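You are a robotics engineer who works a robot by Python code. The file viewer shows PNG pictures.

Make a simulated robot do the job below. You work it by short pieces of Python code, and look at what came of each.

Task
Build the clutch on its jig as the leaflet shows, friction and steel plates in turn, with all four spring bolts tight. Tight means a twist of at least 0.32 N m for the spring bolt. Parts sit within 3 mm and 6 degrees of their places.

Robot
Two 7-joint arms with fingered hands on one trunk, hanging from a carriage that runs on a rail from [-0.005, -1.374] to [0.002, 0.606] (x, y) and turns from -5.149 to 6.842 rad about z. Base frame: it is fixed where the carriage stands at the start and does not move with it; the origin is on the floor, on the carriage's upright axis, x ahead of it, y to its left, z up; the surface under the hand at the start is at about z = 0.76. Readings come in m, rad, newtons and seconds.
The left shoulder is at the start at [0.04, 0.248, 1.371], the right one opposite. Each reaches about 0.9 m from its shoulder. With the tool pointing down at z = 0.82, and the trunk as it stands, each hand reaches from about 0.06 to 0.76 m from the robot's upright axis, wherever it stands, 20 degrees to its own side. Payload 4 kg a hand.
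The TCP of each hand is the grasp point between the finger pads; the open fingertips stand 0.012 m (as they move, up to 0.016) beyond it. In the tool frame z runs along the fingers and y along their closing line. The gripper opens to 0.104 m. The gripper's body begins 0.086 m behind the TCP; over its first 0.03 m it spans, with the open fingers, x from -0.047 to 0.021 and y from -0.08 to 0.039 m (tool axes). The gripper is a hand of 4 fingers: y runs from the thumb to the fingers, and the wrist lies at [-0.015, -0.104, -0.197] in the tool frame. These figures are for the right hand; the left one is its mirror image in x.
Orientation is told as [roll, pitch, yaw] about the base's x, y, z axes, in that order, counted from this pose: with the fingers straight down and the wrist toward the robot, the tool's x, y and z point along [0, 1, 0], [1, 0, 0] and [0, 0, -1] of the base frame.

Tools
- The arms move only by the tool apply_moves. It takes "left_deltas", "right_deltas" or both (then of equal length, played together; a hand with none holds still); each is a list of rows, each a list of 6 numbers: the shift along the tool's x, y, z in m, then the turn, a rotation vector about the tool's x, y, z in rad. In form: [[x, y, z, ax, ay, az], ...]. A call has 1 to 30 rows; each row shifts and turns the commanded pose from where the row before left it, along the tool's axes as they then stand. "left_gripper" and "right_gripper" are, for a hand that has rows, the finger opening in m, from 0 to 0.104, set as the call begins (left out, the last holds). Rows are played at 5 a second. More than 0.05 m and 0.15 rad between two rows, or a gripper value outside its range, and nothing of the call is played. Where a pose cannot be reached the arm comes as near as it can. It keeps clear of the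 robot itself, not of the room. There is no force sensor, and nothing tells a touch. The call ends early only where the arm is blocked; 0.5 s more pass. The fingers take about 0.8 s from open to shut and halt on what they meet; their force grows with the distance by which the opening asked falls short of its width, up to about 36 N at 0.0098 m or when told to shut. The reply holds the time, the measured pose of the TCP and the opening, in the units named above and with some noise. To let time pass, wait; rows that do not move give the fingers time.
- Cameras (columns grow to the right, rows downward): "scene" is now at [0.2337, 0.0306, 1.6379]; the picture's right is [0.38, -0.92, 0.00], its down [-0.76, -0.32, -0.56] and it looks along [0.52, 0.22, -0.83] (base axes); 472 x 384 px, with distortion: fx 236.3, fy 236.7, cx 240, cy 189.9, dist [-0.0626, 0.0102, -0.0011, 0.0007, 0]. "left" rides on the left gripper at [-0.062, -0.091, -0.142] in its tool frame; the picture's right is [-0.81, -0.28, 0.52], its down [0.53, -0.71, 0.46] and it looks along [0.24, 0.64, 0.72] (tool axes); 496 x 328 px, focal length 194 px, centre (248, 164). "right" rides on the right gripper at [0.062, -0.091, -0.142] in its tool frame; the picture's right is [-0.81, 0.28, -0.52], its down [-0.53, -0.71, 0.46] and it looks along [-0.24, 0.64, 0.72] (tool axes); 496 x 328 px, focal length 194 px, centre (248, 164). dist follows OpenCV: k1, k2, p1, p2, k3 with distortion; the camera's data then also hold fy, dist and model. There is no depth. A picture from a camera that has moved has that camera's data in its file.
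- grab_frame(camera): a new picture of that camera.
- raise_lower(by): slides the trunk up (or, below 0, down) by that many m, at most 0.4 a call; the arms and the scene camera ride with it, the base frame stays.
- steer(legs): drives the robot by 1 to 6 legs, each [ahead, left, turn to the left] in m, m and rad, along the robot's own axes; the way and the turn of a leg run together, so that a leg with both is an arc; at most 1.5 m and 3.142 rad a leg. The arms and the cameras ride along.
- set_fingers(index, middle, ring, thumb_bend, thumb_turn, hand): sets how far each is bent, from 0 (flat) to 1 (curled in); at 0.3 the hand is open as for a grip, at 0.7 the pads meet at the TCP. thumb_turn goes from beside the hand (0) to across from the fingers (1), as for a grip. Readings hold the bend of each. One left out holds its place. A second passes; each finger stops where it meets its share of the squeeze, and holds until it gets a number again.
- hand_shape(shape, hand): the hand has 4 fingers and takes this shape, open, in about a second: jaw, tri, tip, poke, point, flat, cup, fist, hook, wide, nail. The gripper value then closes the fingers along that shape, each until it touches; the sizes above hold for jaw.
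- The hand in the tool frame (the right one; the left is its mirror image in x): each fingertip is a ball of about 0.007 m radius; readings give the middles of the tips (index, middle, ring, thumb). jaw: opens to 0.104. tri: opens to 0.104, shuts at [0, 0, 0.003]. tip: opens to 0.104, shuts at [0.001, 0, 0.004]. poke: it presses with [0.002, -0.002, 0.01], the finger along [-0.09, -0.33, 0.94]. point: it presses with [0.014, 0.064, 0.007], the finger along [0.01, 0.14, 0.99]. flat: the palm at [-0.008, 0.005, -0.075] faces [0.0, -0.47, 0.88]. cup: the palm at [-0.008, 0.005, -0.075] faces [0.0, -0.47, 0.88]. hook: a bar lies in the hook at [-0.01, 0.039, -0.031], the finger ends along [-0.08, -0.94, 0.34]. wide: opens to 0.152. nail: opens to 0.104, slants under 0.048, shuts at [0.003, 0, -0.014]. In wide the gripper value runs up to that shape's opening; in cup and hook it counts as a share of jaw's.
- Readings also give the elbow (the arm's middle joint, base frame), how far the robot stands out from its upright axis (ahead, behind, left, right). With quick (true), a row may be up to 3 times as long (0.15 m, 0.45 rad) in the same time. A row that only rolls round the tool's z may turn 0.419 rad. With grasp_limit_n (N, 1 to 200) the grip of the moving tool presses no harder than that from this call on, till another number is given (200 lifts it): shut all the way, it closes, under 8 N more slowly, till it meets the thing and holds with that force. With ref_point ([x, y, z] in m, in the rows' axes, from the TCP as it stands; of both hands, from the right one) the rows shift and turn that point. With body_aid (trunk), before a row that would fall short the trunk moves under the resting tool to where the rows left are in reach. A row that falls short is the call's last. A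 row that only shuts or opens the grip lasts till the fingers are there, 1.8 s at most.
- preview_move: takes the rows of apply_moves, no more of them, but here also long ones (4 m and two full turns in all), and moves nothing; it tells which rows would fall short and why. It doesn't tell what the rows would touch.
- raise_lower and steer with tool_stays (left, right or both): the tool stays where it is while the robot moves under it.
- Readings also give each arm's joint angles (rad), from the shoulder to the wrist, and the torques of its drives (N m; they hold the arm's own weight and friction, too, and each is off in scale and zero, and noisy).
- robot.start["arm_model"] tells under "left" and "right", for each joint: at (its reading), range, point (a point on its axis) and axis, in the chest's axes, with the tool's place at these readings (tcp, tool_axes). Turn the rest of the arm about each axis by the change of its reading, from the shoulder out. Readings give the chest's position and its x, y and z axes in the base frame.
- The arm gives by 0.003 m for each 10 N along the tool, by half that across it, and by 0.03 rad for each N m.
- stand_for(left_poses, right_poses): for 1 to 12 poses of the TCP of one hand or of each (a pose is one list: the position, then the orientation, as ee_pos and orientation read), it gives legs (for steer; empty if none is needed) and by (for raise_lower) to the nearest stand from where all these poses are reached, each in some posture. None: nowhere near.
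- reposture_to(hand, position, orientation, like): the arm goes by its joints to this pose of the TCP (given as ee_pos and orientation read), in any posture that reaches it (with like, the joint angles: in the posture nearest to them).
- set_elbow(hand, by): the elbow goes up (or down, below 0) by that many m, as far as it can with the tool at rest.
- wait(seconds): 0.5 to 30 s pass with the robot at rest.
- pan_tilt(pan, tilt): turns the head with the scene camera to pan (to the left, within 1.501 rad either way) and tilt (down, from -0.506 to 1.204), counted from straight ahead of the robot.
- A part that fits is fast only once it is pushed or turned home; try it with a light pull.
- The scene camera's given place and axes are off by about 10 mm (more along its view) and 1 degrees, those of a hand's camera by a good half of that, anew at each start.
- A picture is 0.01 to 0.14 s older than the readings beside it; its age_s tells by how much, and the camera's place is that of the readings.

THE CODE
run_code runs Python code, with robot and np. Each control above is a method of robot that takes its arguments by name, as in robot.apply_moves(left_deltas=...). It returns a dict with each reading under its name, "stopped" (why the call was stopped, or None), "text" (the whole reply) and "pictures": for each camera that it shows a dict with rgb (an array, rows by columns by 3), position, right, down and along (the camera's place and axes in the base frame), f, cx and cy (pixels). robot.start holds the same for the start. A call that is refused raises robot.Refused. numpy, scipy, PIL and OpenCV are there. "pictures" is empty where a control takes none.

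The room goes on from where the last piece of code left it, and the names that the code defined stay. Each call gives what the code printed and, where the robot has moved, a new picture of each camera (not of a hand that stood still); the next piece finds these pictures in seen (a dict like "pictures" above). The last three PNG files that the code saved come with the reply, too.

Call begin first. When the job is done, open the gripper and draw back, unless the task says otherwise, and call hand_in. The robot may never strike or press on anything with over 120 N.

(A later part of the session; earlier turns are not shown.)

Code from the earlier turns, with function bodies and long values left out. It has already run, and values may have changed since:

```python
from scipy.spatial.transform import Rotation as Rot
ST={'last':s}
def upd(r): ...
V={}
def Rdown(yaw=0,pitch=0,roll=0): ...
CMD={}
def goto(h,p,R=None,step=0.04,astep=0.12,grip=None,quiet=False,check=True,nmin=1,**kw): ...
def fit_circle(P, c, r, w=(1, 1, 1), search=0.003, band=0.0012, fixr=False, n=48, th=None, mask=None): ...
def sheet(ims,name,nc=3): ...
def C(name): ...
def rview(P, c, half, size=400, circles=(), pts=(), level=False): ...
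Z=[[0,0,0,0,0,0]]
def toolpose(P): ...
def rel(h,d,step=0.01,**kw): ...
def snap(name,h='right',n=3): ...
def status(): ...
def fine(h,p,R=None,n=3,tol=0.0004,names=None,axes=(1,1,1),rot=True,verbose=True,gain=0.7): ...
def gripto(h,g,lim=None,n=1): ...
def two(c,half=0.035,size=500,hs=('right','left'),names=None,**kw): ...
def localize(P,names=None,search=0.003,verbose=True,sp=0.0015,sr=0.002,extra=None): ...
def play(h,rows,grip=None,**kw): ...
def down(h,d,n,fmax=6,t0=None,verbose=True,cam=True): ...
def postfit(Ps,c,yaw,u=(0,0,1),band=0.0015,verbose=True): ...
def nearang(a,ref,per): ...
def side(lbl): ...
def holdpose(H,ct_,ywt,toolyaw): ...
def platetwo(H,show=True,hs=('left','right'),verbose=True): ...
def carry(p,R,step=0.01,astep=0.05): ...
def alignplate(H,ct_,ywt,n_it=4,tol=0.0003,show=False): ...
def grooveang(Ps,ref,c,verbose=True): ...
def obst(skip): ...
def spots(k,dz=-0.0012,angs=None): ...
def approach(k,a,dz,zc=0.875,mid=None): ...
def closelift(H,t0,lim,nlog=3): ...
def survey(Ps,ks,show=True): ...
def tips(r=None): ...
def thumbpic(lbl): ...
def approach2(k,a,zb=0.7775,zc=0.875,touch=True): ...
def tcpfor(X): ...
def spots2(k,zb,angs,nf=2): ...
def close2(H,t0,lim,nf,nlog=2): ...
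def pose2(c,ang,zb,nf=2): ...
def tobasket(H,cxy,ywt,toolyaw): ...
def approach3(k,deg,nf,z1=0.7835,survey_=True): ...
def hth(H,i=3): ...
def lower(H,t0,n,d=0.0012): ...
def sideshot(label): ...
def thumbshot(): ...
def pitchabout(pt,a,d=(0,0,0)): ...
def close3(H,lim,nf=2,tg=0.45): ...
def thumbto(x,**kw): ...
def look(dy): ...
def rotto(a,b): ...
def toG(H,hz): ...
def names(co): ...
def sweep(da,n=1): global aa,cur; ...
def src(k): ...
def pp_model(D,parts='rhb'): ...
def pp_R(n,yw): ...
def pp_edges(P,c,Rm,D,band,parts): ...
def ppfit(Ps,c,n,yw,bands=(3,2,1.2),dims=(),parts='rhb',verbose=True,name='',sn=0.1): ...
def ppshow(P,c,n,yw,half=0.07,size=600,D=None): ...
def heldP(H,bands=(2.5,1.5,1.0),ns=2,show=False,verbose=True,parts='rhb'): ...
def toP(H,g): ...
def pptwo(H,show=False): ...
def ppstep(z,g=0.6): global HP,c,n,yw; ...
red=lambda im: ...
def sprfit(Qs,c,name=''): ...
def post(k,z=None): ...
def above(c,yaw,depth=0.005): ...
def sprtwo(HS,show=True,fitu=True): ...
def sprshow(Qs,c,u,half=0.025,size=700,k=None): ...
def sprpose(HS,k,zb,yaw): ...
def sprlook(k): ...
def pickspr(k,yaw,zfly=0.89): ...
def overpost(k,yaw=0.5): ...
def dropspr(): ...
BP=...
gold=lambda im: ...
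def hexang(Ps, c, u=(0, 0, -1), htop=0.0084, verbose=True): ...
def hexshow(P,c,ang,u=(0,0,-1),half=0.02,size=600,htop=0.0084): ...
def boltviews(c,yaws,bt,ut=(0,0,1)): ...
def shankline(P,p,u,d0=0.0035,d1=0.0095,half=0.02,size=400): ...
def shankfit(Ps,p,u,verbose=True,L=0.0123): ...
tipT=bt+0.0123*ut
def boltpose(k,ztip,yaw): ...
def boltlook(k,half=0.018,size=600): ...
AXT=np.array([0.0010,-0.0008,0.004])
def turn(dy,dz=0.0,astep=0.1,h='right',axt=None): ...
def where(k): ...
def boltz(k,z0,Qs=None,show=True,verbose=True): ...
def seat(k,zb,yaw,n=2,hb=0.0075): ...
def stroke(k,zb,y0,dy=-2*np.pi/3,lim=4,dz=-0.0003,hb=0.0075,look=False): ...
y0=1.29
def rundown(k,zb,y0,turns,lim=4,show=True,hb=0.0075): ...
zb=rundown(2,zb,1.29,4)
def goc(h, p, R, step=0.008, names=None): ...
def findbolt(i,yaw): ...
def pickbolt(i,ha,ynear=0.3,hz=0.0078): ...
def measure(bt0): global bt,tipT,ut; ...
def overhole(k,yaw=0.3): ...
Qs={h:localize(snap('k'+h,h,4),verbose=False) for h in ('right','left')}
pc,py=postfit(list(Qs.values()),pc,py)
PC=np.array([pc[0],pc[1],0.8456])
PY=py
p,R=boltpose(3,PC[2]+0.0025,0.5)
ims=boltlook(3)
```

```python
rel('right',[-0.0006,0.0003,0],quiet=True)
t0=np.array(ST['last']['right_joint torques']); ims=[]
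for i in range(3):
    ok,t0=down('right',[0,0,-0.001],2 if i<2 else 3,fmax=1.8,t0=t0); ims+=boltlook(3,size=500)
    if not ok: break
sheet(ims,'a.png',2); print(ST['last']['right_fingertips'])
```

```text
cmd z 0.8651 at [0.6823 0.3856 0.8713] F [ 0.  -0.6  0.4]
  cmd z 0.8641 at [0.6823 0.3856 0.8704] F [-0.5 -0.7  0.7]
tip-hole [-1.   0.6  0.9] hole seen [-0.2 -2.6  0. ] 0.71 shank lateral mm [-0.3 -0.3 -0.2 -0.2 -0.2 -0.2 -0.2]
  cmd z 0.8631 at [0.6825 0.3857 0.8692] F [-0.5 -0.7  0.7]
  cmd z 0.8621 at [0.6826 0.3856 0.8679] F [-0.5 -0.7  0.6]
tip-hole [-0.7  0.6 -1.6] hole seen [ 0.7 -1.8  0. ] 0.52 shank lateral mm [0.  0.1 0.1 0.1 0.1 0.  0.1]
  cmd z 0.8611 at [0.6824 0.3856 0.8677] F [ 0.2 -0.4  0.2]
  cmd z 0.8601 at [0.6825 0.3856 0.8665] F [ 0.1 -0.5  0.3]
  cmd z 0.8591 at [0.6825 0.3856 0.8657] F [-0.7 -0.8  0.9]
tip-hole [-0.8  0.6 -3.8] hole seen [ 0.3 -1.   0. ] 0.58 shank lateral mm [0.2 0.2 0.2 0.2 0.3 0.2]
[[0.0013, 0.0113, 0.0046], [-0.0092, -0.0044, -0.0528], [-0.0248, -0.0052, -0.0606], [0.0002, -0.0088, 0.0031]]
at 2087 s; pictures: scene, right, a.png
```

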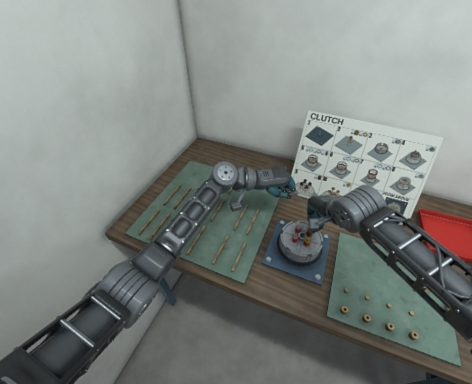

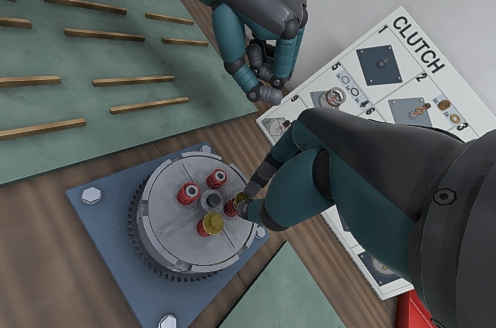

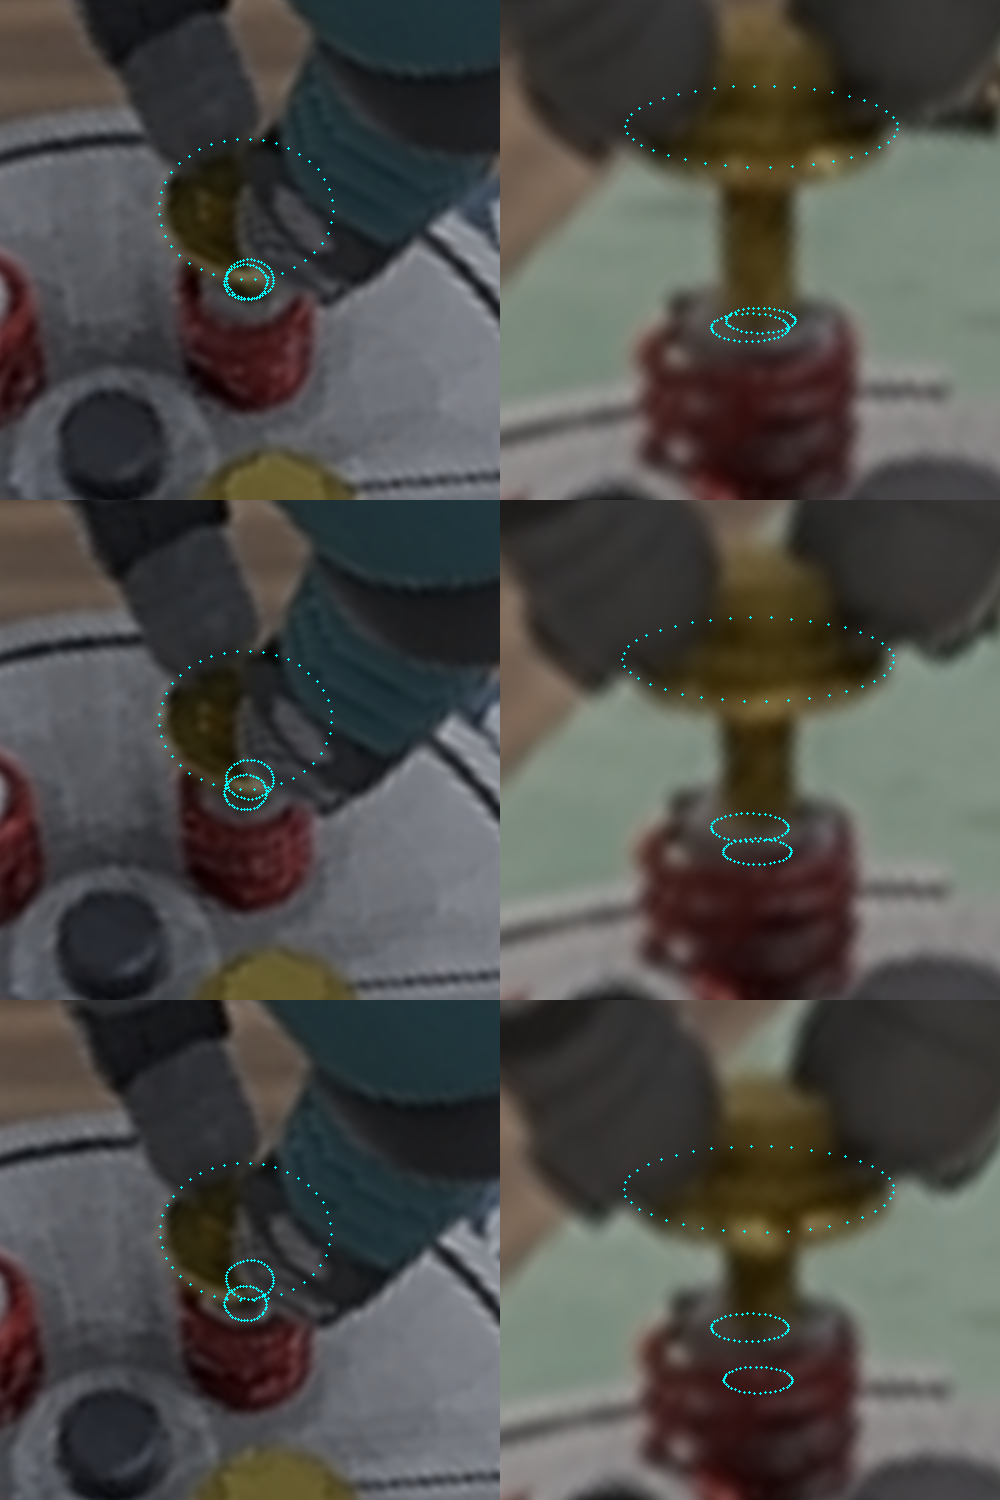

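```python
ims=[]
ok,t0=down('right',[0,0,-0.001],7,fmax=2.5,t0=t0); Qs=two(post(3)+[0,0,0.004],0.018,500)
q,Rq=toolpose(V['kright']); print('tip',(q+Rq@tipT-post(3))*1000,ST['last']['right_fingertips'])
sheet(ims,'a.png',2)
```

```text
cmd z 0.8581 at [0.6832 0.3855 0.8646] F [ 0.4  0.1 -0.2]
  cmd z 0.8571 at [0.683  0.3853 0.8643] F [-0.7 -1.   1. ]
  cmd z 0.8561 at [0.6828 0.3857 0.8624] F [-0.3 -0.9  0.2]
  cmd z 0.8551 at [0.6831 0.3855 0.8622] F [-0.3 -0.8  1.8]
  cmd z 0.8541 at [0.6828 0.3854 0.8621] F [-0.1 -0.7  4.1]
  contact
tip [-0.43145804  0.37603194 -7.47501429] [[0.0007, 0.0098, 0.0034], [-0.0092, -0.0044, -0.0528], [-0.0248, -0.0052, -0.0606], [0.0002, -0.0088, 0.0031]]
at 2089 s; pictures: scene, right, a.png
```

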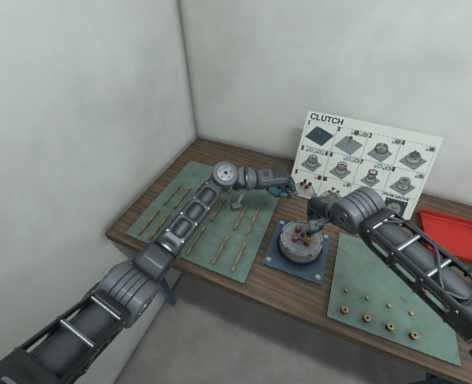

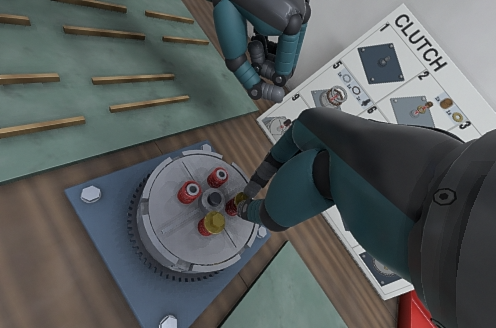

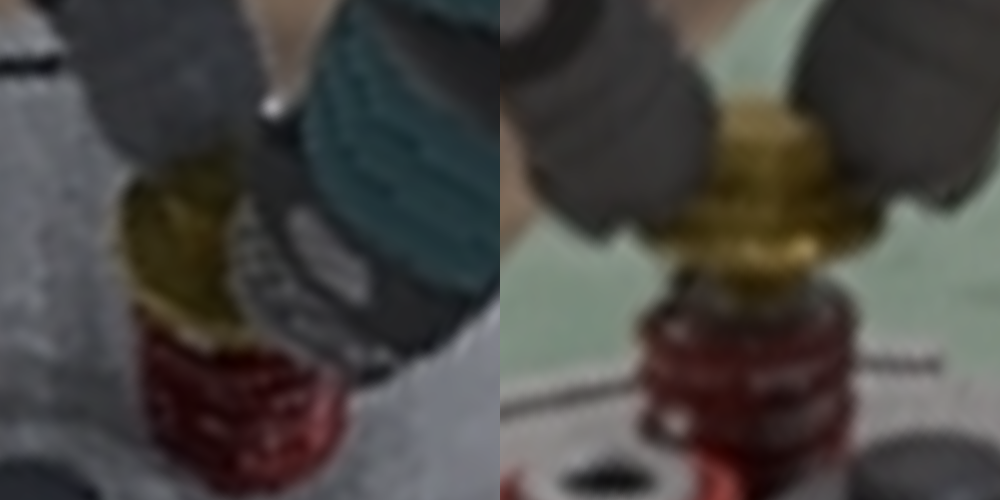

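```python
def firstturn(k):
    global zb,y0
    rel('right',[0,0,0.001],quiet=True); gripto('right',0.0,4,n=2)
    yw=ST['last']['right_orientation'][2]
    turn(-0.75-yw,-0.0002,astep=0.1); where(k)
    play('right',Z*2,grip=0.018,grasp_limit_n=200); rel('right',[0,0,0.016],step=0.005,quiet=True); turn(1.2,astep=0.15)
    zb=boltz(k,PC[2]+0.005); P=snap('t','right',4); Q=localize(P,verbose=False); ha=hexang([Q,C('kleft')],post(k,zb)); ims.append(hexshow(Q,post(k,zb),ha,size=450)); ims.append(hexshow(C('kleft'),post(k,zb),ha,size=450))
    y0=nearang(ha,1.15,np.pi/3); print('y0',y0,'expected',nearang(-0.75,1.15,np.pi/3))
ims=[]; firstturn(3); sheet(ims,'a.png',3)
```

```text
t=2090.7 grip right 0.0 -> gap 0.0064 tips [[0.0017, 0.0103, 0.0047], [-0.0085, -0.0038, -0.0553], [-0.0252, -0.0062, -0.0621], [0.0002, -0.0088, 0.0031]]
yaw -0.747 axis err [-0.8 -1.5 12.2] lm 12 tq [19.03, -0.25, 4.5, -0.47, -0.53, -0.45, 0.06] gap 0.0073
bolt 3 flange underside above post mm 4.5 dx 0.0008
hex [(np.float64(42.0), 26, 0, 0), (np.float64(41.8), 24, 0, 0), (np.float64(41.7), 28, 0, 0)]
y0 1.5009831567151233 expected 1.3443951023931953
at 2099 s; pictures: scene, right, a.png
```

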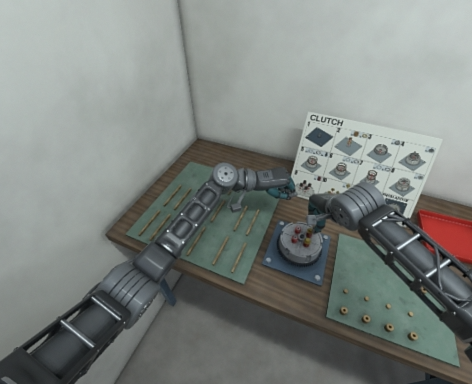

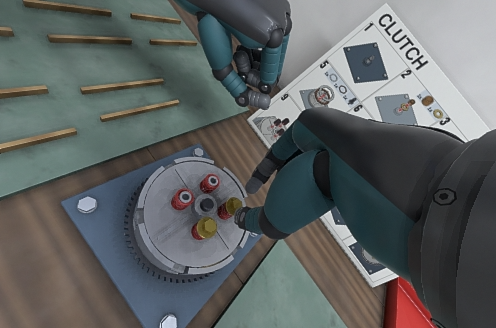

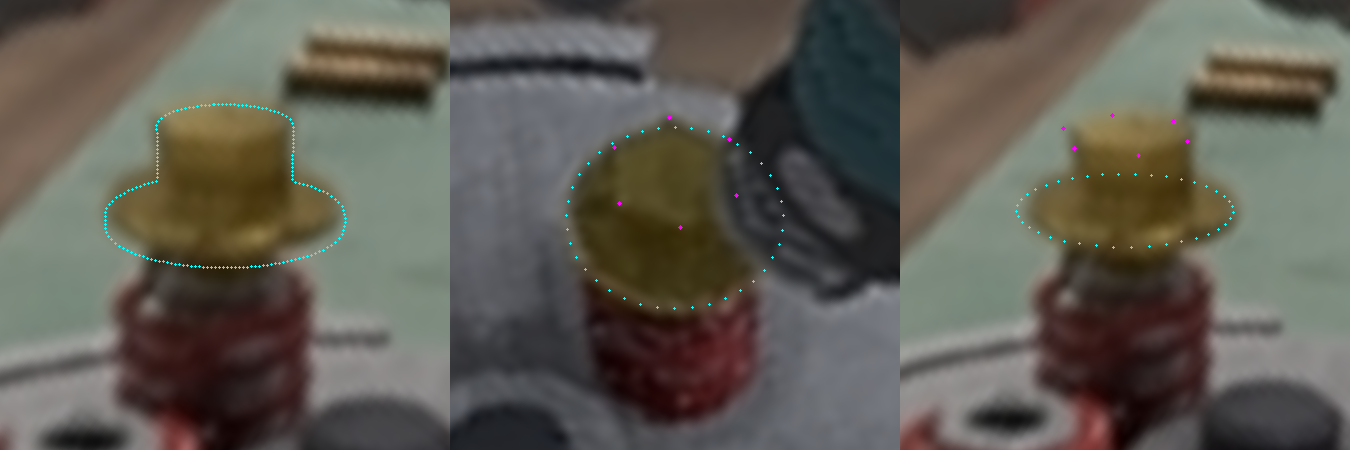

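```python
y0=1.42; ims=[]
turn(y0-ST['last']['right_orientation'][2],astep=0.15); play('right',Z,grip=0.017); status(); print(ST['last']['right_orientation'])
zb=rundown(3,zb,y0,3); sheet(ims,'a.png',3)
```

```text
robot [0.0025, 0.4116, -0.101] chest [0.0024, 0.413, 1.119] out [0.79, 0.094, 0.387, 0.31] elbows [0.3256, 0.7013, 0.925] [0.3381, 0.1892, 1.0839] stopped None
[-0.017, 0.015, 1.418]
yaw 1.418 axis err [-1.2  1.2 26.9] lm 10 tq [21.56, -0.23, 3.82, 2.89, 0.56, 0.19, 0.09] gap 0.0156
fine right [ 0.3  1.6 -3.1] [20. 12.  1.] lm10 -> [-1.   1.3 -0.1] [11.  6. -1.] lm11 -> [-0.3  0.5 -0.4] [3. 3. 0.] lm10
  gap 0.0033 -> 0.0018 tq7 0.1
fine right [ 0.8  0.  -0.2] [ 1.  2. -0.] lm11 -> [-0.1 -0.6  0.2] [0. 1. 1.] lm11 -> [-0.7  0.1 -0.4] [0. 3. 1.] lm11
  gap 0.0074 -> 0.0067 tq7 0.16
fine right [ 0.5  0.6 -1.2] [ 4. -1.  4.] lm11 -> [ 2.1 -0.4  0. ] [4. 1. 3.] lm11 -> [ 1.   0.2 -0.9] [ 5. -0.  4.] lm11
  gap 0.0089 -> 0.011 tq7 -0.01
bolt 3 flange underside above post mm 3.6 dx 0.0004
yaw 1.411 axis err [-1.3 -0.8 25.8] lm 11 tq [21.84, -0.75, 3.6, 2.77, 0.6, 0.1, 0.08] gap 0.0169
fine right [ 0.7 -0.4 -1.4] [ 4. -2.  4.] lm11 -> [ 0.4  0.3 -0.3] [ 3. -2.  5.] lm11
  gap 0.0048 -> 0.0005 tq7 0.2
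fine right [ 0.7  0.1 -1.9] [ 8. -3.  2.] lm11 -> [ 0.9  0.8 -0.7] [ 7. -4.  3.] lm11 -> [-0.1 -0.4  0.5] [2. 5. 2.] lm11
  gap 0.0092 -> 0.0089 tq7 0.13
fine right [-2.5  0.8 -0.2] [-2. -2. 41.] lm11 -> [-0.6 -0.2  0.9] [-3. -3. 12.] lm11 -> [-0.4 -0.2  0.3] [5. 3. 5.] lm11
  gap 0.0112 -> 0.0082 tq7 0.17
bolt 3 flange underside above post mm 3.6 dx 0
at 2175 s; pictures: scene, right, a.png
```

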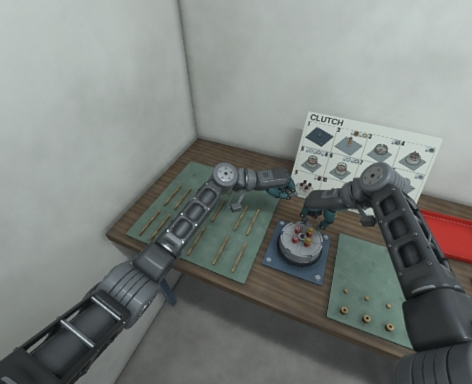

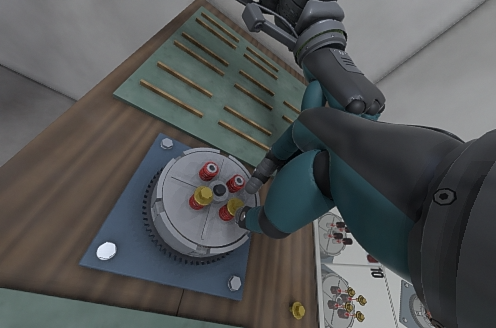

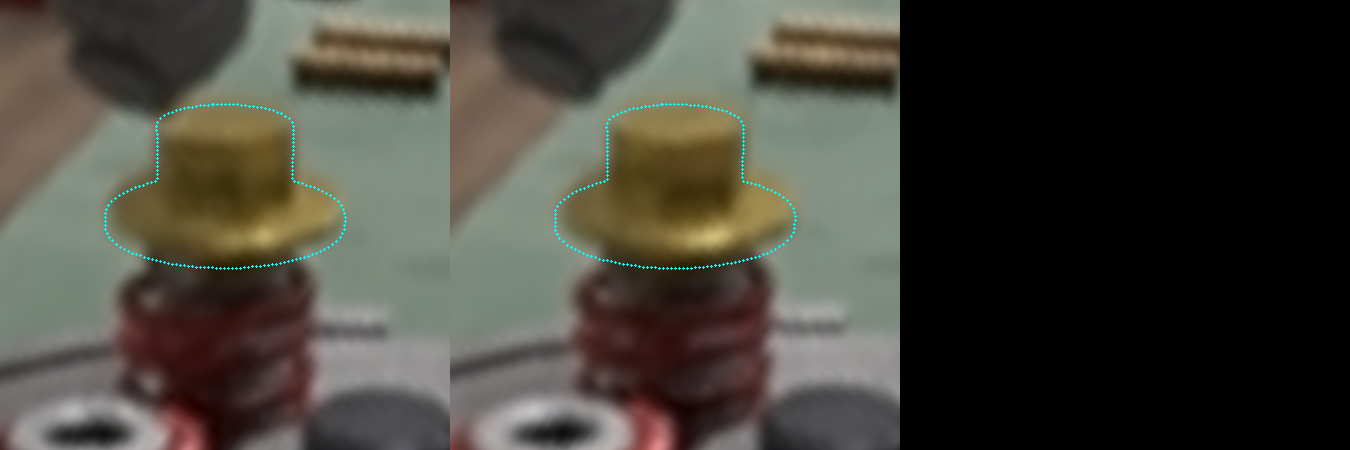

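```python
def refit():
    global PC,PY
    Qs={h:localize(snap('k'+h,h,4),verbose=False) for h in ('right','left')}
    for h in Qs:
        for k in range(4):
            if k in FILLED: continue
            f=fit_circle(Qs[h],post(k),0.0028,(-1,-1,-1),search=0.0015,band=0.001)
            if f: print(k,h,((f['c']-post(k))*1000).round(1),round(f['frac'],2),end=' | ')
    print(); return Qs
FILLED=[2,3]
Qs=refit(); ims=[rview(P,PC,0.04,700,circles=[(post(k),0.0028) for k in range(4)]+[(post(k,zb+0.001),0.0096) for k in (3,)]) for P in Qs.values()]; sheet(ims,'a.png',2)
ha=hexang(list(Qs.values()),post(3,zb))
```

```text
0 right [0.1 0.6 0. ] 1.0 | 1 right [0.2 0.2 0. ] 1.0 | 0 left [-0.6 -1.7  0. ] 0.79 | 1 left [-1.1 -2.   0. ] 0.98 | 
hex [(np.float64(28.8), 32, 0.0006, -0.0006), (np.float64(28.7), 34, 0.0006, -0.0006), (np.float64(28.7), 40, 0.0006, 0.0006)]
at 2175 s; pictures: a.png
```

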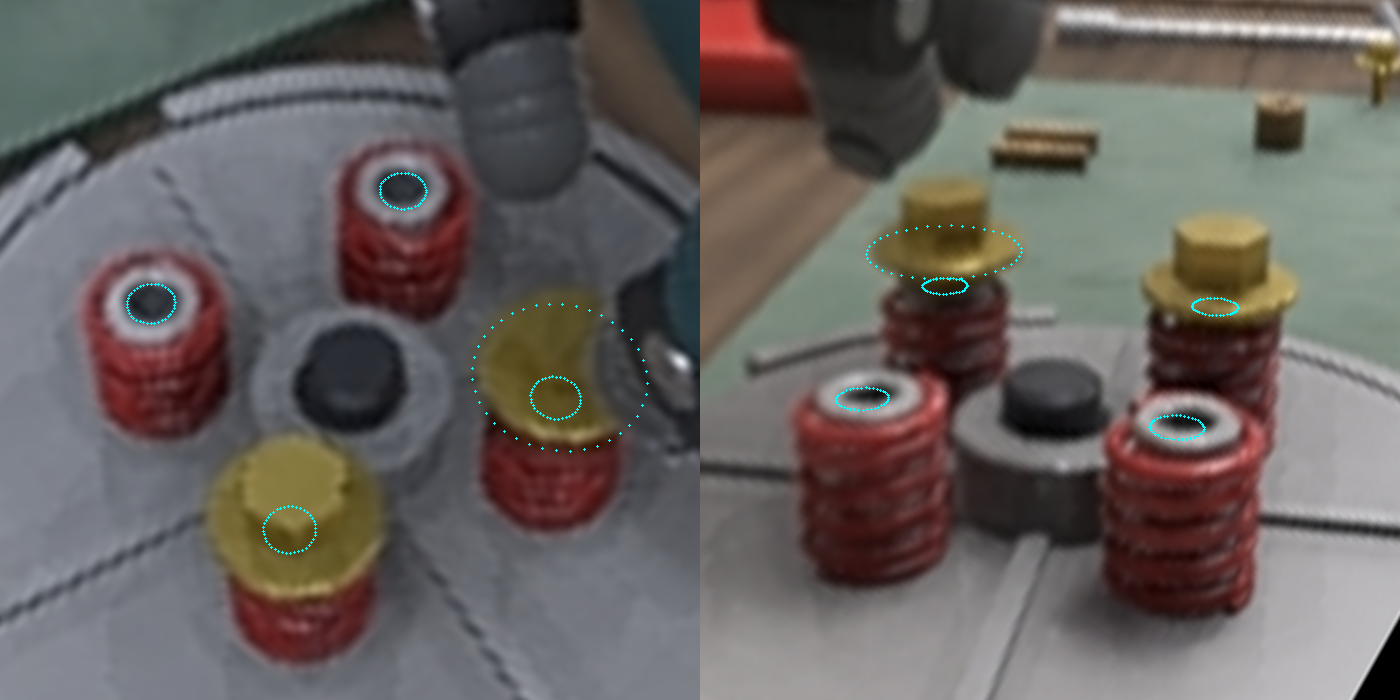

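```python
k=3; ims=[]
def L_(k): two(post(k)+[0,0,0.007],0.02,400,hs=('left',)); print('   tips',ST['last']['right_fingertips'][0],ST['last']['right_fingertips'][3],'gap',ST['last']['right_finger_gap'],'yaw',ST['last']['right_orientation'][2])
e=where(k); rel('right',[-e[0],-e[1],zb-PC[2]+0.0085-e[2]],step=0.005,quiet=True); seat(k,zb,y0,n=3); L_(k)
play('right',Z*4,grip=0.0,grasp_limit_n=4); L_(k)
for i in range(4): turn(-np.pi/6,-0.0001,astep=0.14); where(k); L_(k)
play('right',Z*2,grip=0.017,grasp_limit_n=200); L_(k); rel('right',[0,0,0.002],quiet=True); turn(np.pi/3,0,astep=0.15); L_(k)
sheet(ims,'a.png',4)
```

```text
yaw 1.414 axis err [ 1.1  1.  26.5] lm 11 tq [21.82, -1.04, 2.91, 2.83, 0.67, 0.11, 0.04] gap 0.0191
fine right [ 0.7  0.5 -1.6] [0. 1. 4.] lm11 -> [-0.2 -0.  -0.4] [-1.  1.  4.] lm12
   tips [0.0012, 0.0152, 0.0044] [-0.0004, -0.0165, 0.0036] gap 0.0191 yaw 1.414
   tips [0.0007, 0.0111, 0.0042] [-0.0001, -0.0111, 0.0031] gap 0.0098 yaw 1.414
yaw 0.893 axis err [ 0.4  0.6 11.6] lm 11 tq [20.64, -0.41, 7.45, 1.11, 0.1, 0.42, 0.01] gap 0.0095
   tips [0.002, 0.0102, 0.0048] [-0.0001, -0.0111, 0.0031] gap 0.0095 yaw 0.893
yaw 0.368 axis err [ 0.8 -0.8 11.4] lm 8 tq [19.37, 0.43, 7.39, 0.22, -0.4, 0.48, 0.08] gap 0.009
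   tips [0.0008, 0.0114, 0.0038] [0.0011, -0.0111, 0.0037] gap 0.009 yaw 0.368
yaw -0.159 axis err [ 1.2 -2.8 11.1] lm 9 tq [19.52, -0.3, 7.63, 0.24, -0.73, 0.15, 0.13] gap 0.0089
   tips [0.0008, 0.0114, 0.0038] [0.0011, -0.0111, 0.0037] gap 0.0089 yaw -0.159
yaw -0.683 axis err [ 0.4 -2.4 10.8] lm 13 tq [19.37, -0.29, 6.05, 0.01, -0.73, 0.24, 0.17] gap 0.0067
   tips [0.0014, 0.0098, 0.0035] [0.0003, -0.0098, 0.0028] gap 0.0067 yaw -0.683
   tips [0.0002, 0.0161, 0.0039] [0.0, -0.0155, 0.0034] gap 0.0165 yaw -0.679
   tips [0.0002, 0.0161, 0.0039] [0.0001, -0.016, 0.0027] gap 0.0174 yaw 0.365
at 2188 s; pictures: scene, right, a.png
```

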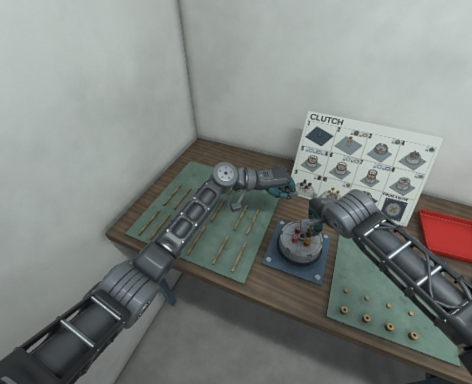

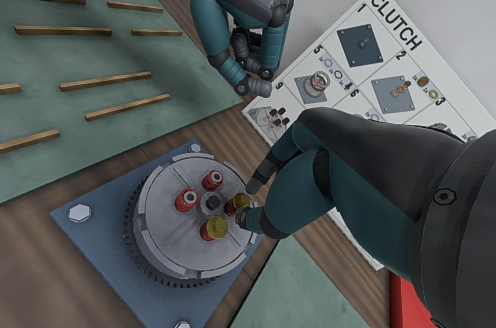

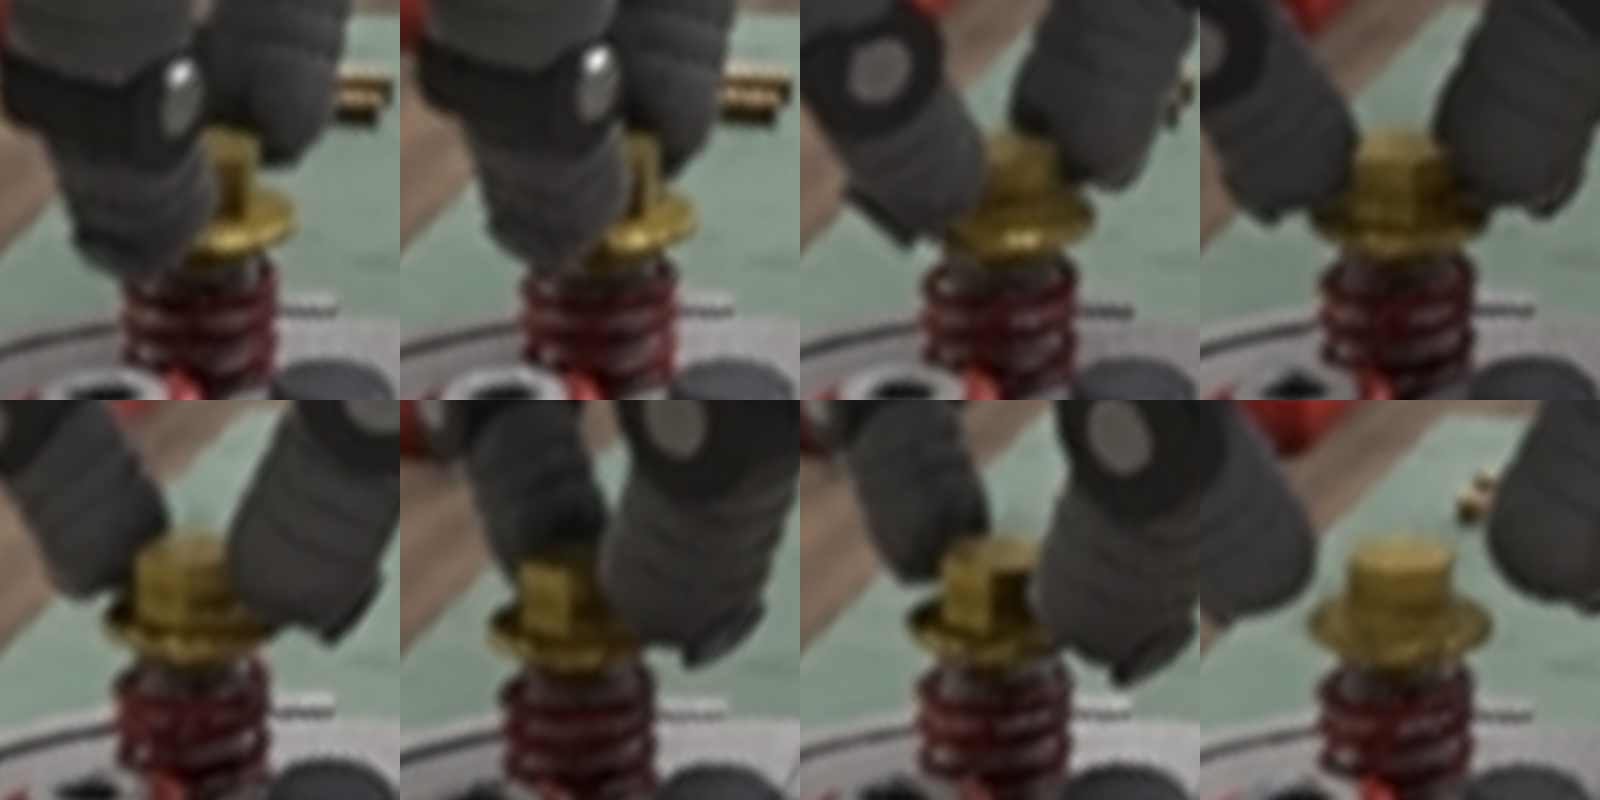

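```python
LRN={}
def axerr(k,h='right'):
    P=snap('t',h,2); localize(P,verbose=False); q,Rq=toolpose(P); return q+Rq@AXT-post(k),Rq
def stroke2(k,zb,y0,lim=4,hb=0.007,n=4,dy=-2*np.pi/3):
    D=LRN.setdefault(k,np.zeros((n,3)))
    seat(k,zb,y0,hb=hb,n=3); r=play('right',Z*4,grip=0.0,grasp_limit_n=lim); g0=r['right_finger_gap']; es=[]
    p0,Ra=CMD['right']; cc=p0+Ra@AXT; tips=r['right_fingertips']
    if tips[0][1]-tips[3][1]<0.0185:
        print('  poor pinch',tips[0],tips[3]); play('right',Z*2,grip=0.018,grasp_limit_n=200); return False
    for i in range(n):
        Rn=Rot.from_rotvec([0,0,dy*(i+1)/n]).as_matrix()@Ra
        goto('right',cc+D[i]+[0,0,-0.00027*(i+1)/n]-Rn@AXT,Rn,astep=0.135,quiet=True,check=False)
        e,_=axerr(k); e[2]-=zb-PC[2]+hb-0.00027*(i+1)/n; es.append(e)
    es=np.array(es); D-=0.6*np.clip(es,-0.003,0.003); tips=ST['last']['right_fingertips']
    print('  gap',g0,'->',ST['last']['right_finger_gap'],'sep',round(tips[0][1]-tips[3][1],4),'errs',(es*1000).round(1).tolist())
    play('right',Z*2,grip=0.019,grasp_limit_n=200)
    for i in (n-2,n-3,n-4,-1) if n==4 else (-1,):
        Rn=Rot.from_rotvec([0,0,dy*(i+1)/n]).as_matrix()@Ra
        goto('right',cc+(D[i] if i>=0 else 0)+[0,0,0.002 if i>=0 else 0.0005]-Rn@AXT,Rn,astep=0.14,quiet=True,check=False)
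    return True
def rundown2(k,zb,y0,turns,lim=4,hb=0.007):
    hist=[zb]
    for t in range(turns):
        e,_=axerr(k); rel('right',[-e[0],-e[1],zb-PC[2]+hb+0.001-e[2]],step=0.005,quiet=True)
        for i in range(3): stroke2(k,max(zb-0.00027*i,PC[2]+0.0008),y0,lim=lim,hb=hb)
        rel('right',[0,0,0.016],step=0.008,quiet=True); zb=boltz(k,zb-0.0005); hist.append(zb)
        if hist[-2]-hist[-1]<0.00025: break
    return zb
ims=[]
rel('right',[0,0,0.014],step=0.008,quiet=True); zb=boltz(3,zb); Qs=refit(); ha=hexang(list(Qs.values()),post(3,zb)); ims.append(hexshow(Qs['right'],post(3,zb),ha,size=450))
pc,py=postfit([Qs['right']],PC,PY); sheet(ims,'a.png',2)
```

```text
bolt 3 flange underside above post mm 3.4 dx 0
0 right [0.3 0.4 0. ] 1.0 | 1 right [ 0.1 -0.2  0. ] 1.0 | 0 left [-0.2 -0.7  0. ] 0.85 | 1 left [-0.5 -1.4  0. ] 0.94 | 
hex [(np.float64(35.9), 18, 0.0006, 0), (np.float64(35.8), 16, 0.0006, 0), (np.float64(35.8), 20, 0.0006, 0)]
posts [1, 1, 0, 0] [0.6652 0.4033 0.8458] yaw deg 0.14 res 0.06
at 2188 s; pictures: scene, right, a.png
```

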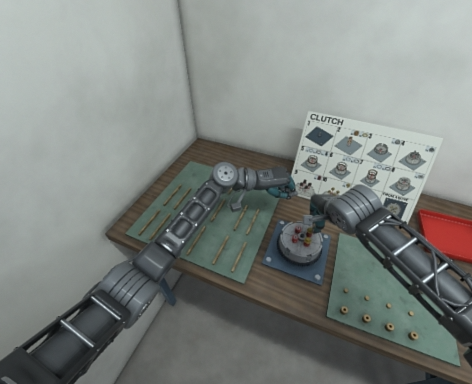

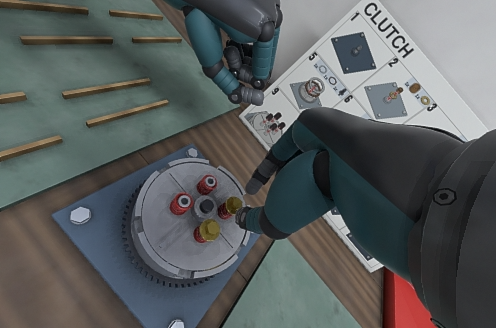

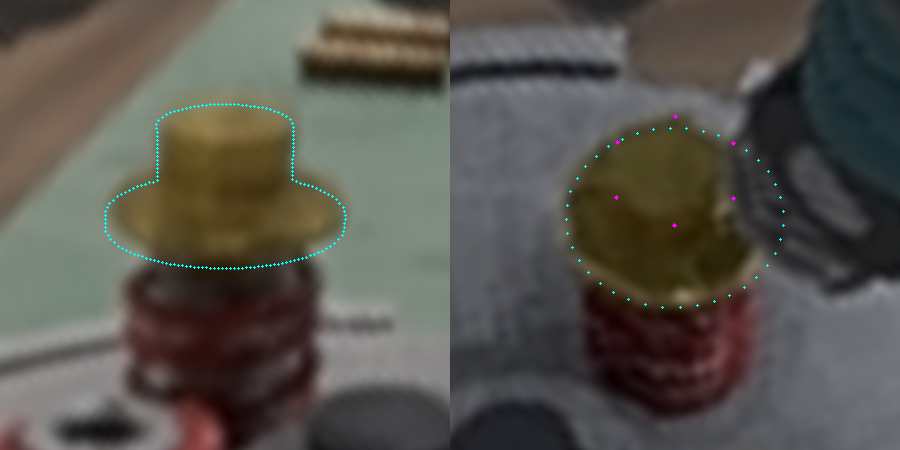

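```python
PC=np.array([pc[0],pc[1],0.8456]); PY=py
y0=nearang(ha,1.2,np.pi/3); print(y0); ims=[]
turn(y0-ST['last']['right_orientation'][2],astep=0.15); play('right',Z,grip=0.019)
zb=rundown2(3,zb,y0,2); sheet(ims,'a.png',3)
```

```text
1.3613568165555772
fine right [ 0.4  1.7 -2.9] [4. 3. 3.] lm11 -> [-0.7  1.  -0.2] [4. 2. 2.] lm11 -> [ 0.8  0.2 -0.9] [5. 4. 2.] lm10 -> [-0.2  0.2  0.7] [4. 2. 2.] lm11
  gap 0.0077 -> 0.0077 sep 0.0219 errs [[-0.1, 0.9, 0.7], [1.8, -0.5, 0.5], [1.0, -1.6, 1.0], [1.0, -1.5, 0.9]]
fine right [-0.2 -1.  -1.2] [-4.  4.  4.] lm10 -> [-0.6  0.5 -0.9] [-1.  4.  5.] lm11 -> [-0.4  0.1 -0.2] [-2.  3.  5.] lm11 -> [-0.2  0.2 -0.1] [-1.  4.  6.] lm11
  gap 0.0047 -> 0.0051 sep 0.0208 errs [[-0.2, -0.2, 0.5], [0.1, -0.8, 0.6], [0.0, -1.6, 0.3], [0.1, -1.4, -0.2]]
fine right [ 0.6 -1.  -0.1] [-1.  2.  1.] lm11 -> [0.  0.6 0.1] [1. 2. 4.] lm11 -> [-0.3  0.8  0. ] [0. 2. 4.] lm10 -> [ 0.1 -0.3 -0.3] [0. 2. 4.] lm11
  gap 0.0071 -> 0.0058 sep 0.0221 errs [[0.1, 0.1, 0.3], [0.1, -0.3, 0.7], [0.6, -0.9, 0.4], [0.1, -1.1, 0.5]]
bolt 3 flange underside above post mm 2.6 dx 0.0008
fine right [-0.6 -0.9 -0.3] [6. 5. 3.] lm11 -> [ 0.5 -0.3 -1.2] [-2.  1.  2.] lm11 -> [0.5 0.3 0. ] [-2.  1.  3.] lm11 -> [0.7 0.1 0.2] [-2.  2.  3.] lm11
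  gap 0.0061 -> 0.0067 sep 0.021 errs [[0.5, 0.4, 0.1], [0.1, -0.4, 0.3], [0.9, 0.1, 0.2], [0.9, -0.2, -0.2]]
fine right [-1.3 -0.8 -1.7] [-2. -4.  2.] lm11 -> [ 0.4 -0.4 -1.3] [-0. -3.  3.] lm11 -> [ 0.5 -0.5 -0.9] [-1. -4.  3.] lm11 -> [ 0.5 -0.1  0.6] [-2. -4.  3.] lm11
  gap 0.0085 -> 0.0088 sep 0.0222 errs [[1.2, 0.1, -0.5], [1.1, -0.4, -0.2], [1.4, -0.9, -0.3], [0.6, -2.0, -0.4]]
fine right [0.6 1.3 0.5] [-3.  3.  2.] lm11 -> [-0.6 -0.5  0.1] [-3.  4.  3.] lm11 -> [0.4 1.1 0.2] [-2.  4.  5.] lm11 -> [-0.1 -1.4  0.4] [-3.  3.  3.] lm11
  gap 0.0094 -> 0.0073 sep 0.0224 errs [[-0.2, -0.3, -0.3], [0.2, -0.3, -0.2], [-0.2, 0.5, -0.2], [-0.0, 1.9, -0.2]]
bolt 3 flange underside above post mm 1.6 dx 0.0008
at 2287 s; pictures: scene, right, a.png
```

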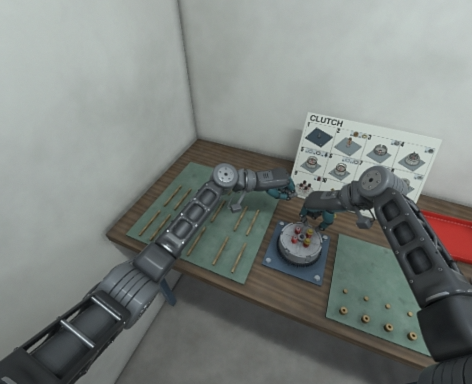

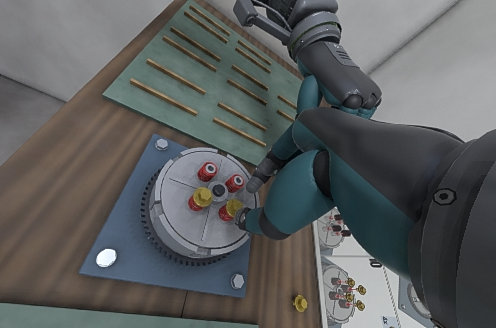

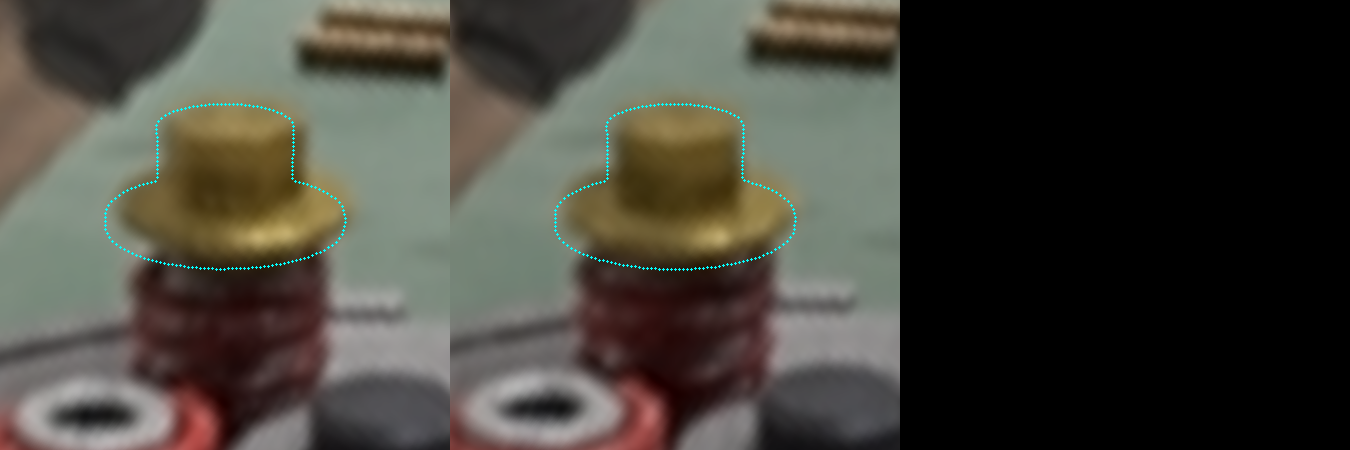

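```python
def hubupd():
    global PC,PY
    Q=localize(snap('kright','right',4),verbose=False); out=[]
    for k in range(4):
        if k in FILLED: continue
        f=fit_circle(Q,post(k),0.0028,(-1,-1,-1),search=0.002,band=0.001)
        if f and f['frac']>0.85:
            d=f['c']-PC; out.append((np.arctan2(d[1],d[0])-np.pi/4-k*np.pi/2-PY+np.pi)%(2*np.pi)-np.pi)
    print('hub turn deg',np.degrees(out).round(1))
    if out: PY+=float(np.mean(out))
PC[:2]=[0.6649,0.4034]; hubupd(); ims=[]
zb=rundown2(3,zb,y0,2); sheet(ims,'a.png',3); hubupd()
```

```text
hub turn deg [-2.1 -3.1]
fine right [ 0.9 -0.4 -1. ] [-0.  2.  2.] lm12 -> [-0.7  0.8 -0.9] [-0.  1.  2.] lm11 -> [-0.5 -0.2 -0.2] [-0.  1.  2.] lm11 -> [0.7 0.  1.3] [0. 2. 2.] lm11
  gap 0.0111 -> 0.011 sep 0.0213 errs [[0.0, 1.1, 0.1], [0.2, 1.1, 0.1], [0.0, 1.1, 0.0], [0.7, 0.5, 0.1]]
fine right [ 0.8 -0.5  1.4] [-2.  4. -3.] lm12 -> [0.4 0.1 1.2] [ 3.  6. -1.] lm12 -> [0.3 0.6 0.7] [2. 5. 0.] lm11 -> [ 0.6 -0.4 -2. ] [ 2.  5. -1.] lm11
  gap 0.0003 -> 0.0004 sep 0.0203 errs [[0.9, 1.7, 2.3], [2.3, 1.3, 2.1], [2.4, 0.0, 2.5], [1.6, -1.8, 2.6]]
fine right [-0.6 -0.9 -2.3] [-7.  1.  3.] lm11 -> [-0.3 -0.3 -0.2] [ 3.  4. -5.] lm12
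  gap 0.008 -> 0.0075 sep 0.0203 errs [[-0.4, -0.8, 0.5], [-0.5, 0.2, 0.5], [0.2, 1.9, 0.5], [1.6, 2.5, 1.2]]
bolt 3 flange underside above post mm 1.1 dx 0.0004
fine right [-0.8  0.7 -2.3] [1. 2. 2.] lm11 -> [-0.3 -0.  -0.2] [1. 2. 3.] lm12
  gap 0.0074 -> 0.0034 sep 0.0195 errs [[-0.7, -0.2, -0.0], [-0.8, 1.7, 0.2], [-1.0, 4.0, 0.5], [0.7, 3.0, 0.8]]
fine right [-0.2 -0.5 -0.1] [ 4.  2. -1.] lm11 -> [ 1.  -0.1 -0.3] [5. 3. 0.] lm11 -> [0.3 0.7 0.4] [5. 1. 2.] lm11 -> [-0.1  0.6  0.2] [5. 2. 1.] lm12
  gap 0.0099 -> 0.009 sep 0.0173 errs [[0.2, 0.2, 0.4], [0.4, -2.4, -0.2], [0.2, -3.8, -1.0], [-1.5, -3.1, -1.1]]
fine right [ 0.1 -1.5 -0.1] [-3.  2. -5.] lm12 -> [-0.2  0.5  0.3] [ 2.  1. -3.] lm12 -> [-0.2  0.6 -0. ] [ 2.  2. -2.] lm11 -> [-0.2  0.6 -0. ] [ 2.  2. -3.] lm12
  gap 0.009 -> 0.0091 sep 0.019 errs [[-0.3, -0.2, -0.0], [-0.8, 2.9, -0.0], [0.2, 4.2, 0.0], [1.3, 2.7, 0.2]]
bolt 3 flange underside above post mm 0.9 dx 0.0004
hub turn deg [-0.2 -1.2]
at 2380 s; pictures: scene, a.png
```

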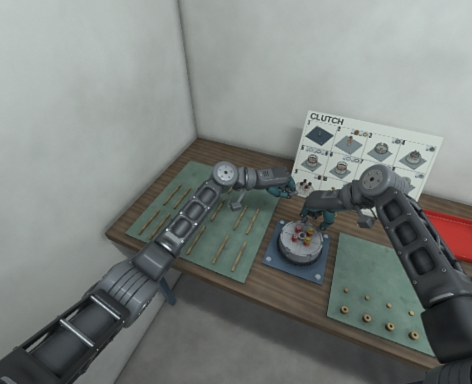

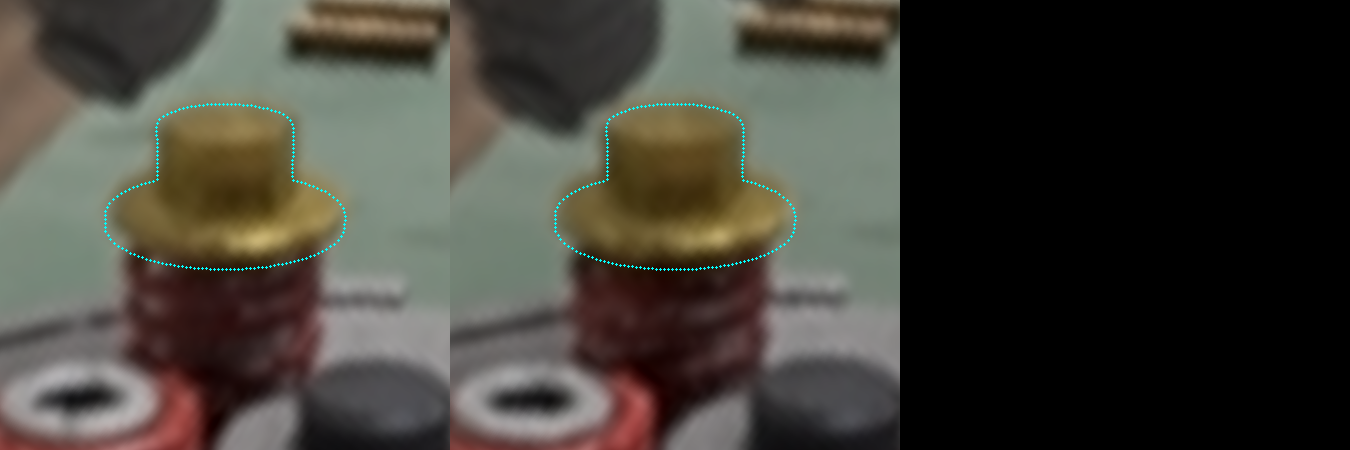

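```python
rel('right',[0,0,0.03],step=0.01,quiet=True)
goto('right',[0.66,0.30,0.92],Rdown(0.3),quiet=True); goto('right',[0.63,0.0,0.90],Rdown(0.1),quiet=True)
ims=[]
goto('right',BP[4]+[-0.004,-0.014,0.05],Rdown(0.1),step=0.015,quiet=True); goc('right',BP[4]+[-0.004,-0.014,0.033],Rdown(0.1)); upd(robot.wait(seconds=0.5))
c,ha=findbolt(4,0.1); print(V['t']['nlm'])
goto('right',CMD['right'][0]+[-0.008,0.006,0],Rdown(-0.6),step=0.01,quiet=True); upd(robot.wait(seconds=0.5))
c2,ha2=findbolt(4,0.3); print(V['t']['nlm']); sheet(ims,'a.png',2)
```

```text
b4 p [ 0.6284 -0.0071  0.7815] u [ 0.  0. -1.] from down deg 0.0 az 0.0 cost 36.6
hex [(np.float64(28.5), 32, 0, 0), (np.float64(28.5), 30, 0, 0), (np.float64(28.5), 34, 0, 0)]
3
b4 p [ 0.6285 -0.0069  0.7815] u [ 0.  0. -1.] from down deg 0.0 az 0.0 cost 38.4
hex [(np.float64(28.0), 32, 0, 0.0006), (np.float64(27.9), 34, 0, 0.0006), (np.float64(27.9), 30, 0, 0.0006)]
1
at 2392 s; pictures: scene, right, a.png
```

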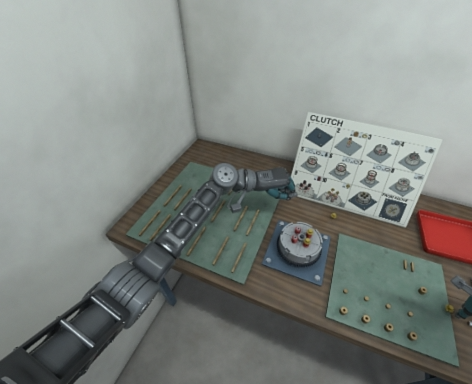

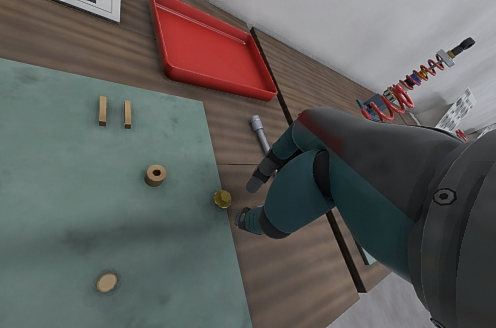

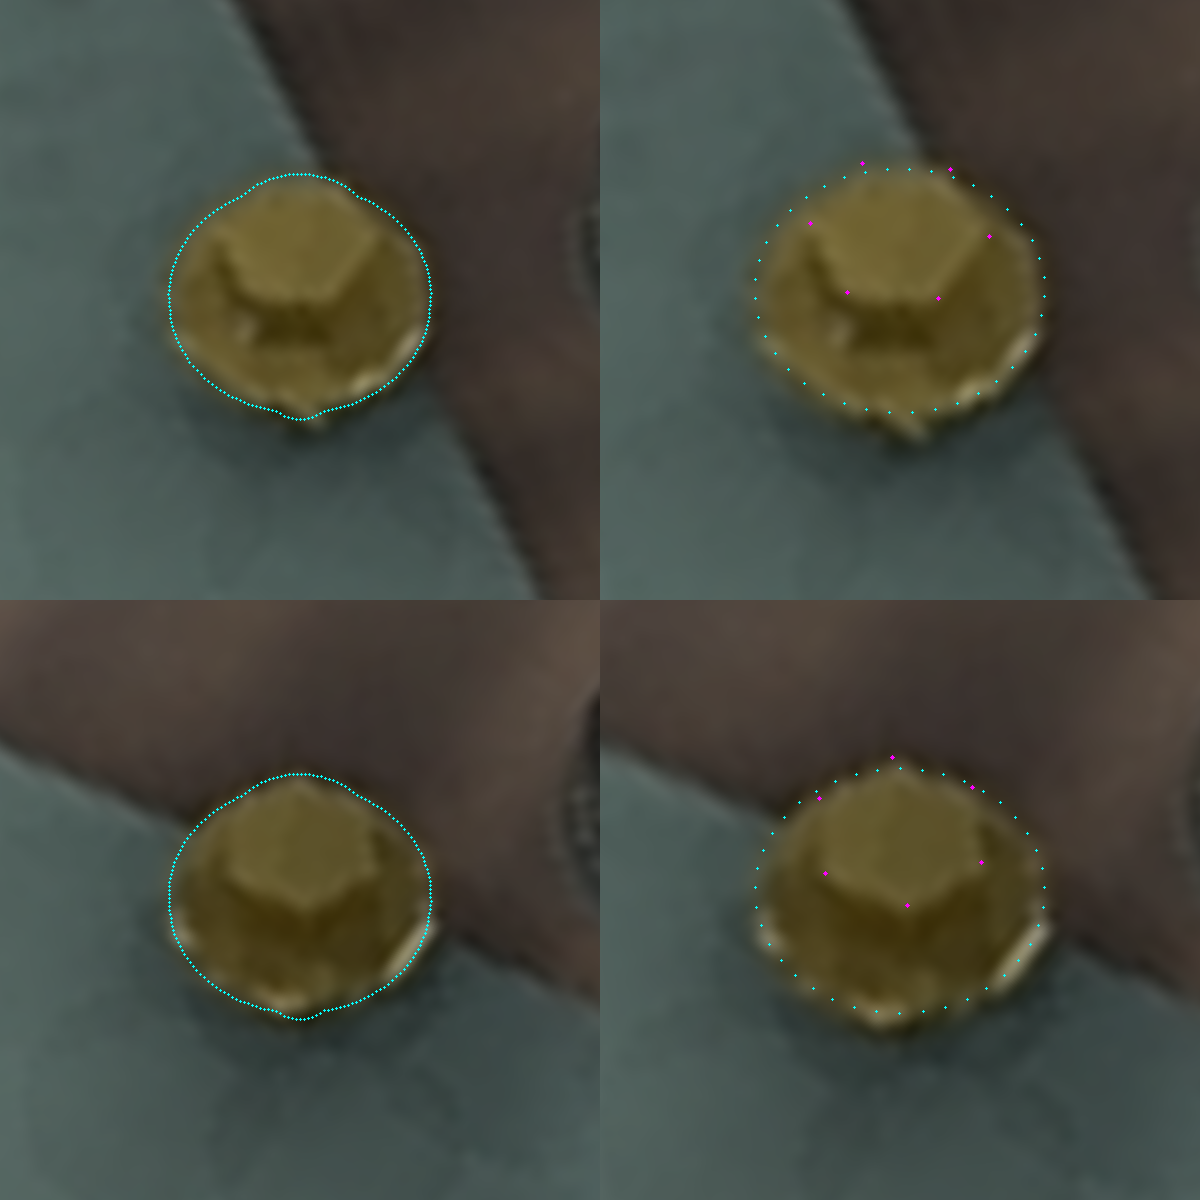

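```python
BP[4]=np.array([0.6284,-0.0070,0.7812]); ims=[]
R=Rdown(np.radians(33)); goto('right',CMD['right'][0]+[0.014,-0.004,0],R,step=0.01,quiet=True); upd(robot.wait(seconds=0.5))
c,ha=findbolt(4,0.1); print(V['t']['nlm']); sheet(ims,'a.png',2)
```

```text
b4 p [ 0.6282 -0.007   0.7812] u [ 0.  0. -1.] from down deg 0.0 az 0.0 cost 37.9
hex [(np.float64(27.3), 32, 0, 0), (np.float64(27.2), 30, 0, 0), (np.float64(27.2), 34, 0, 0)]
7
at 2395 s; pictures: scene, right, a.png
```

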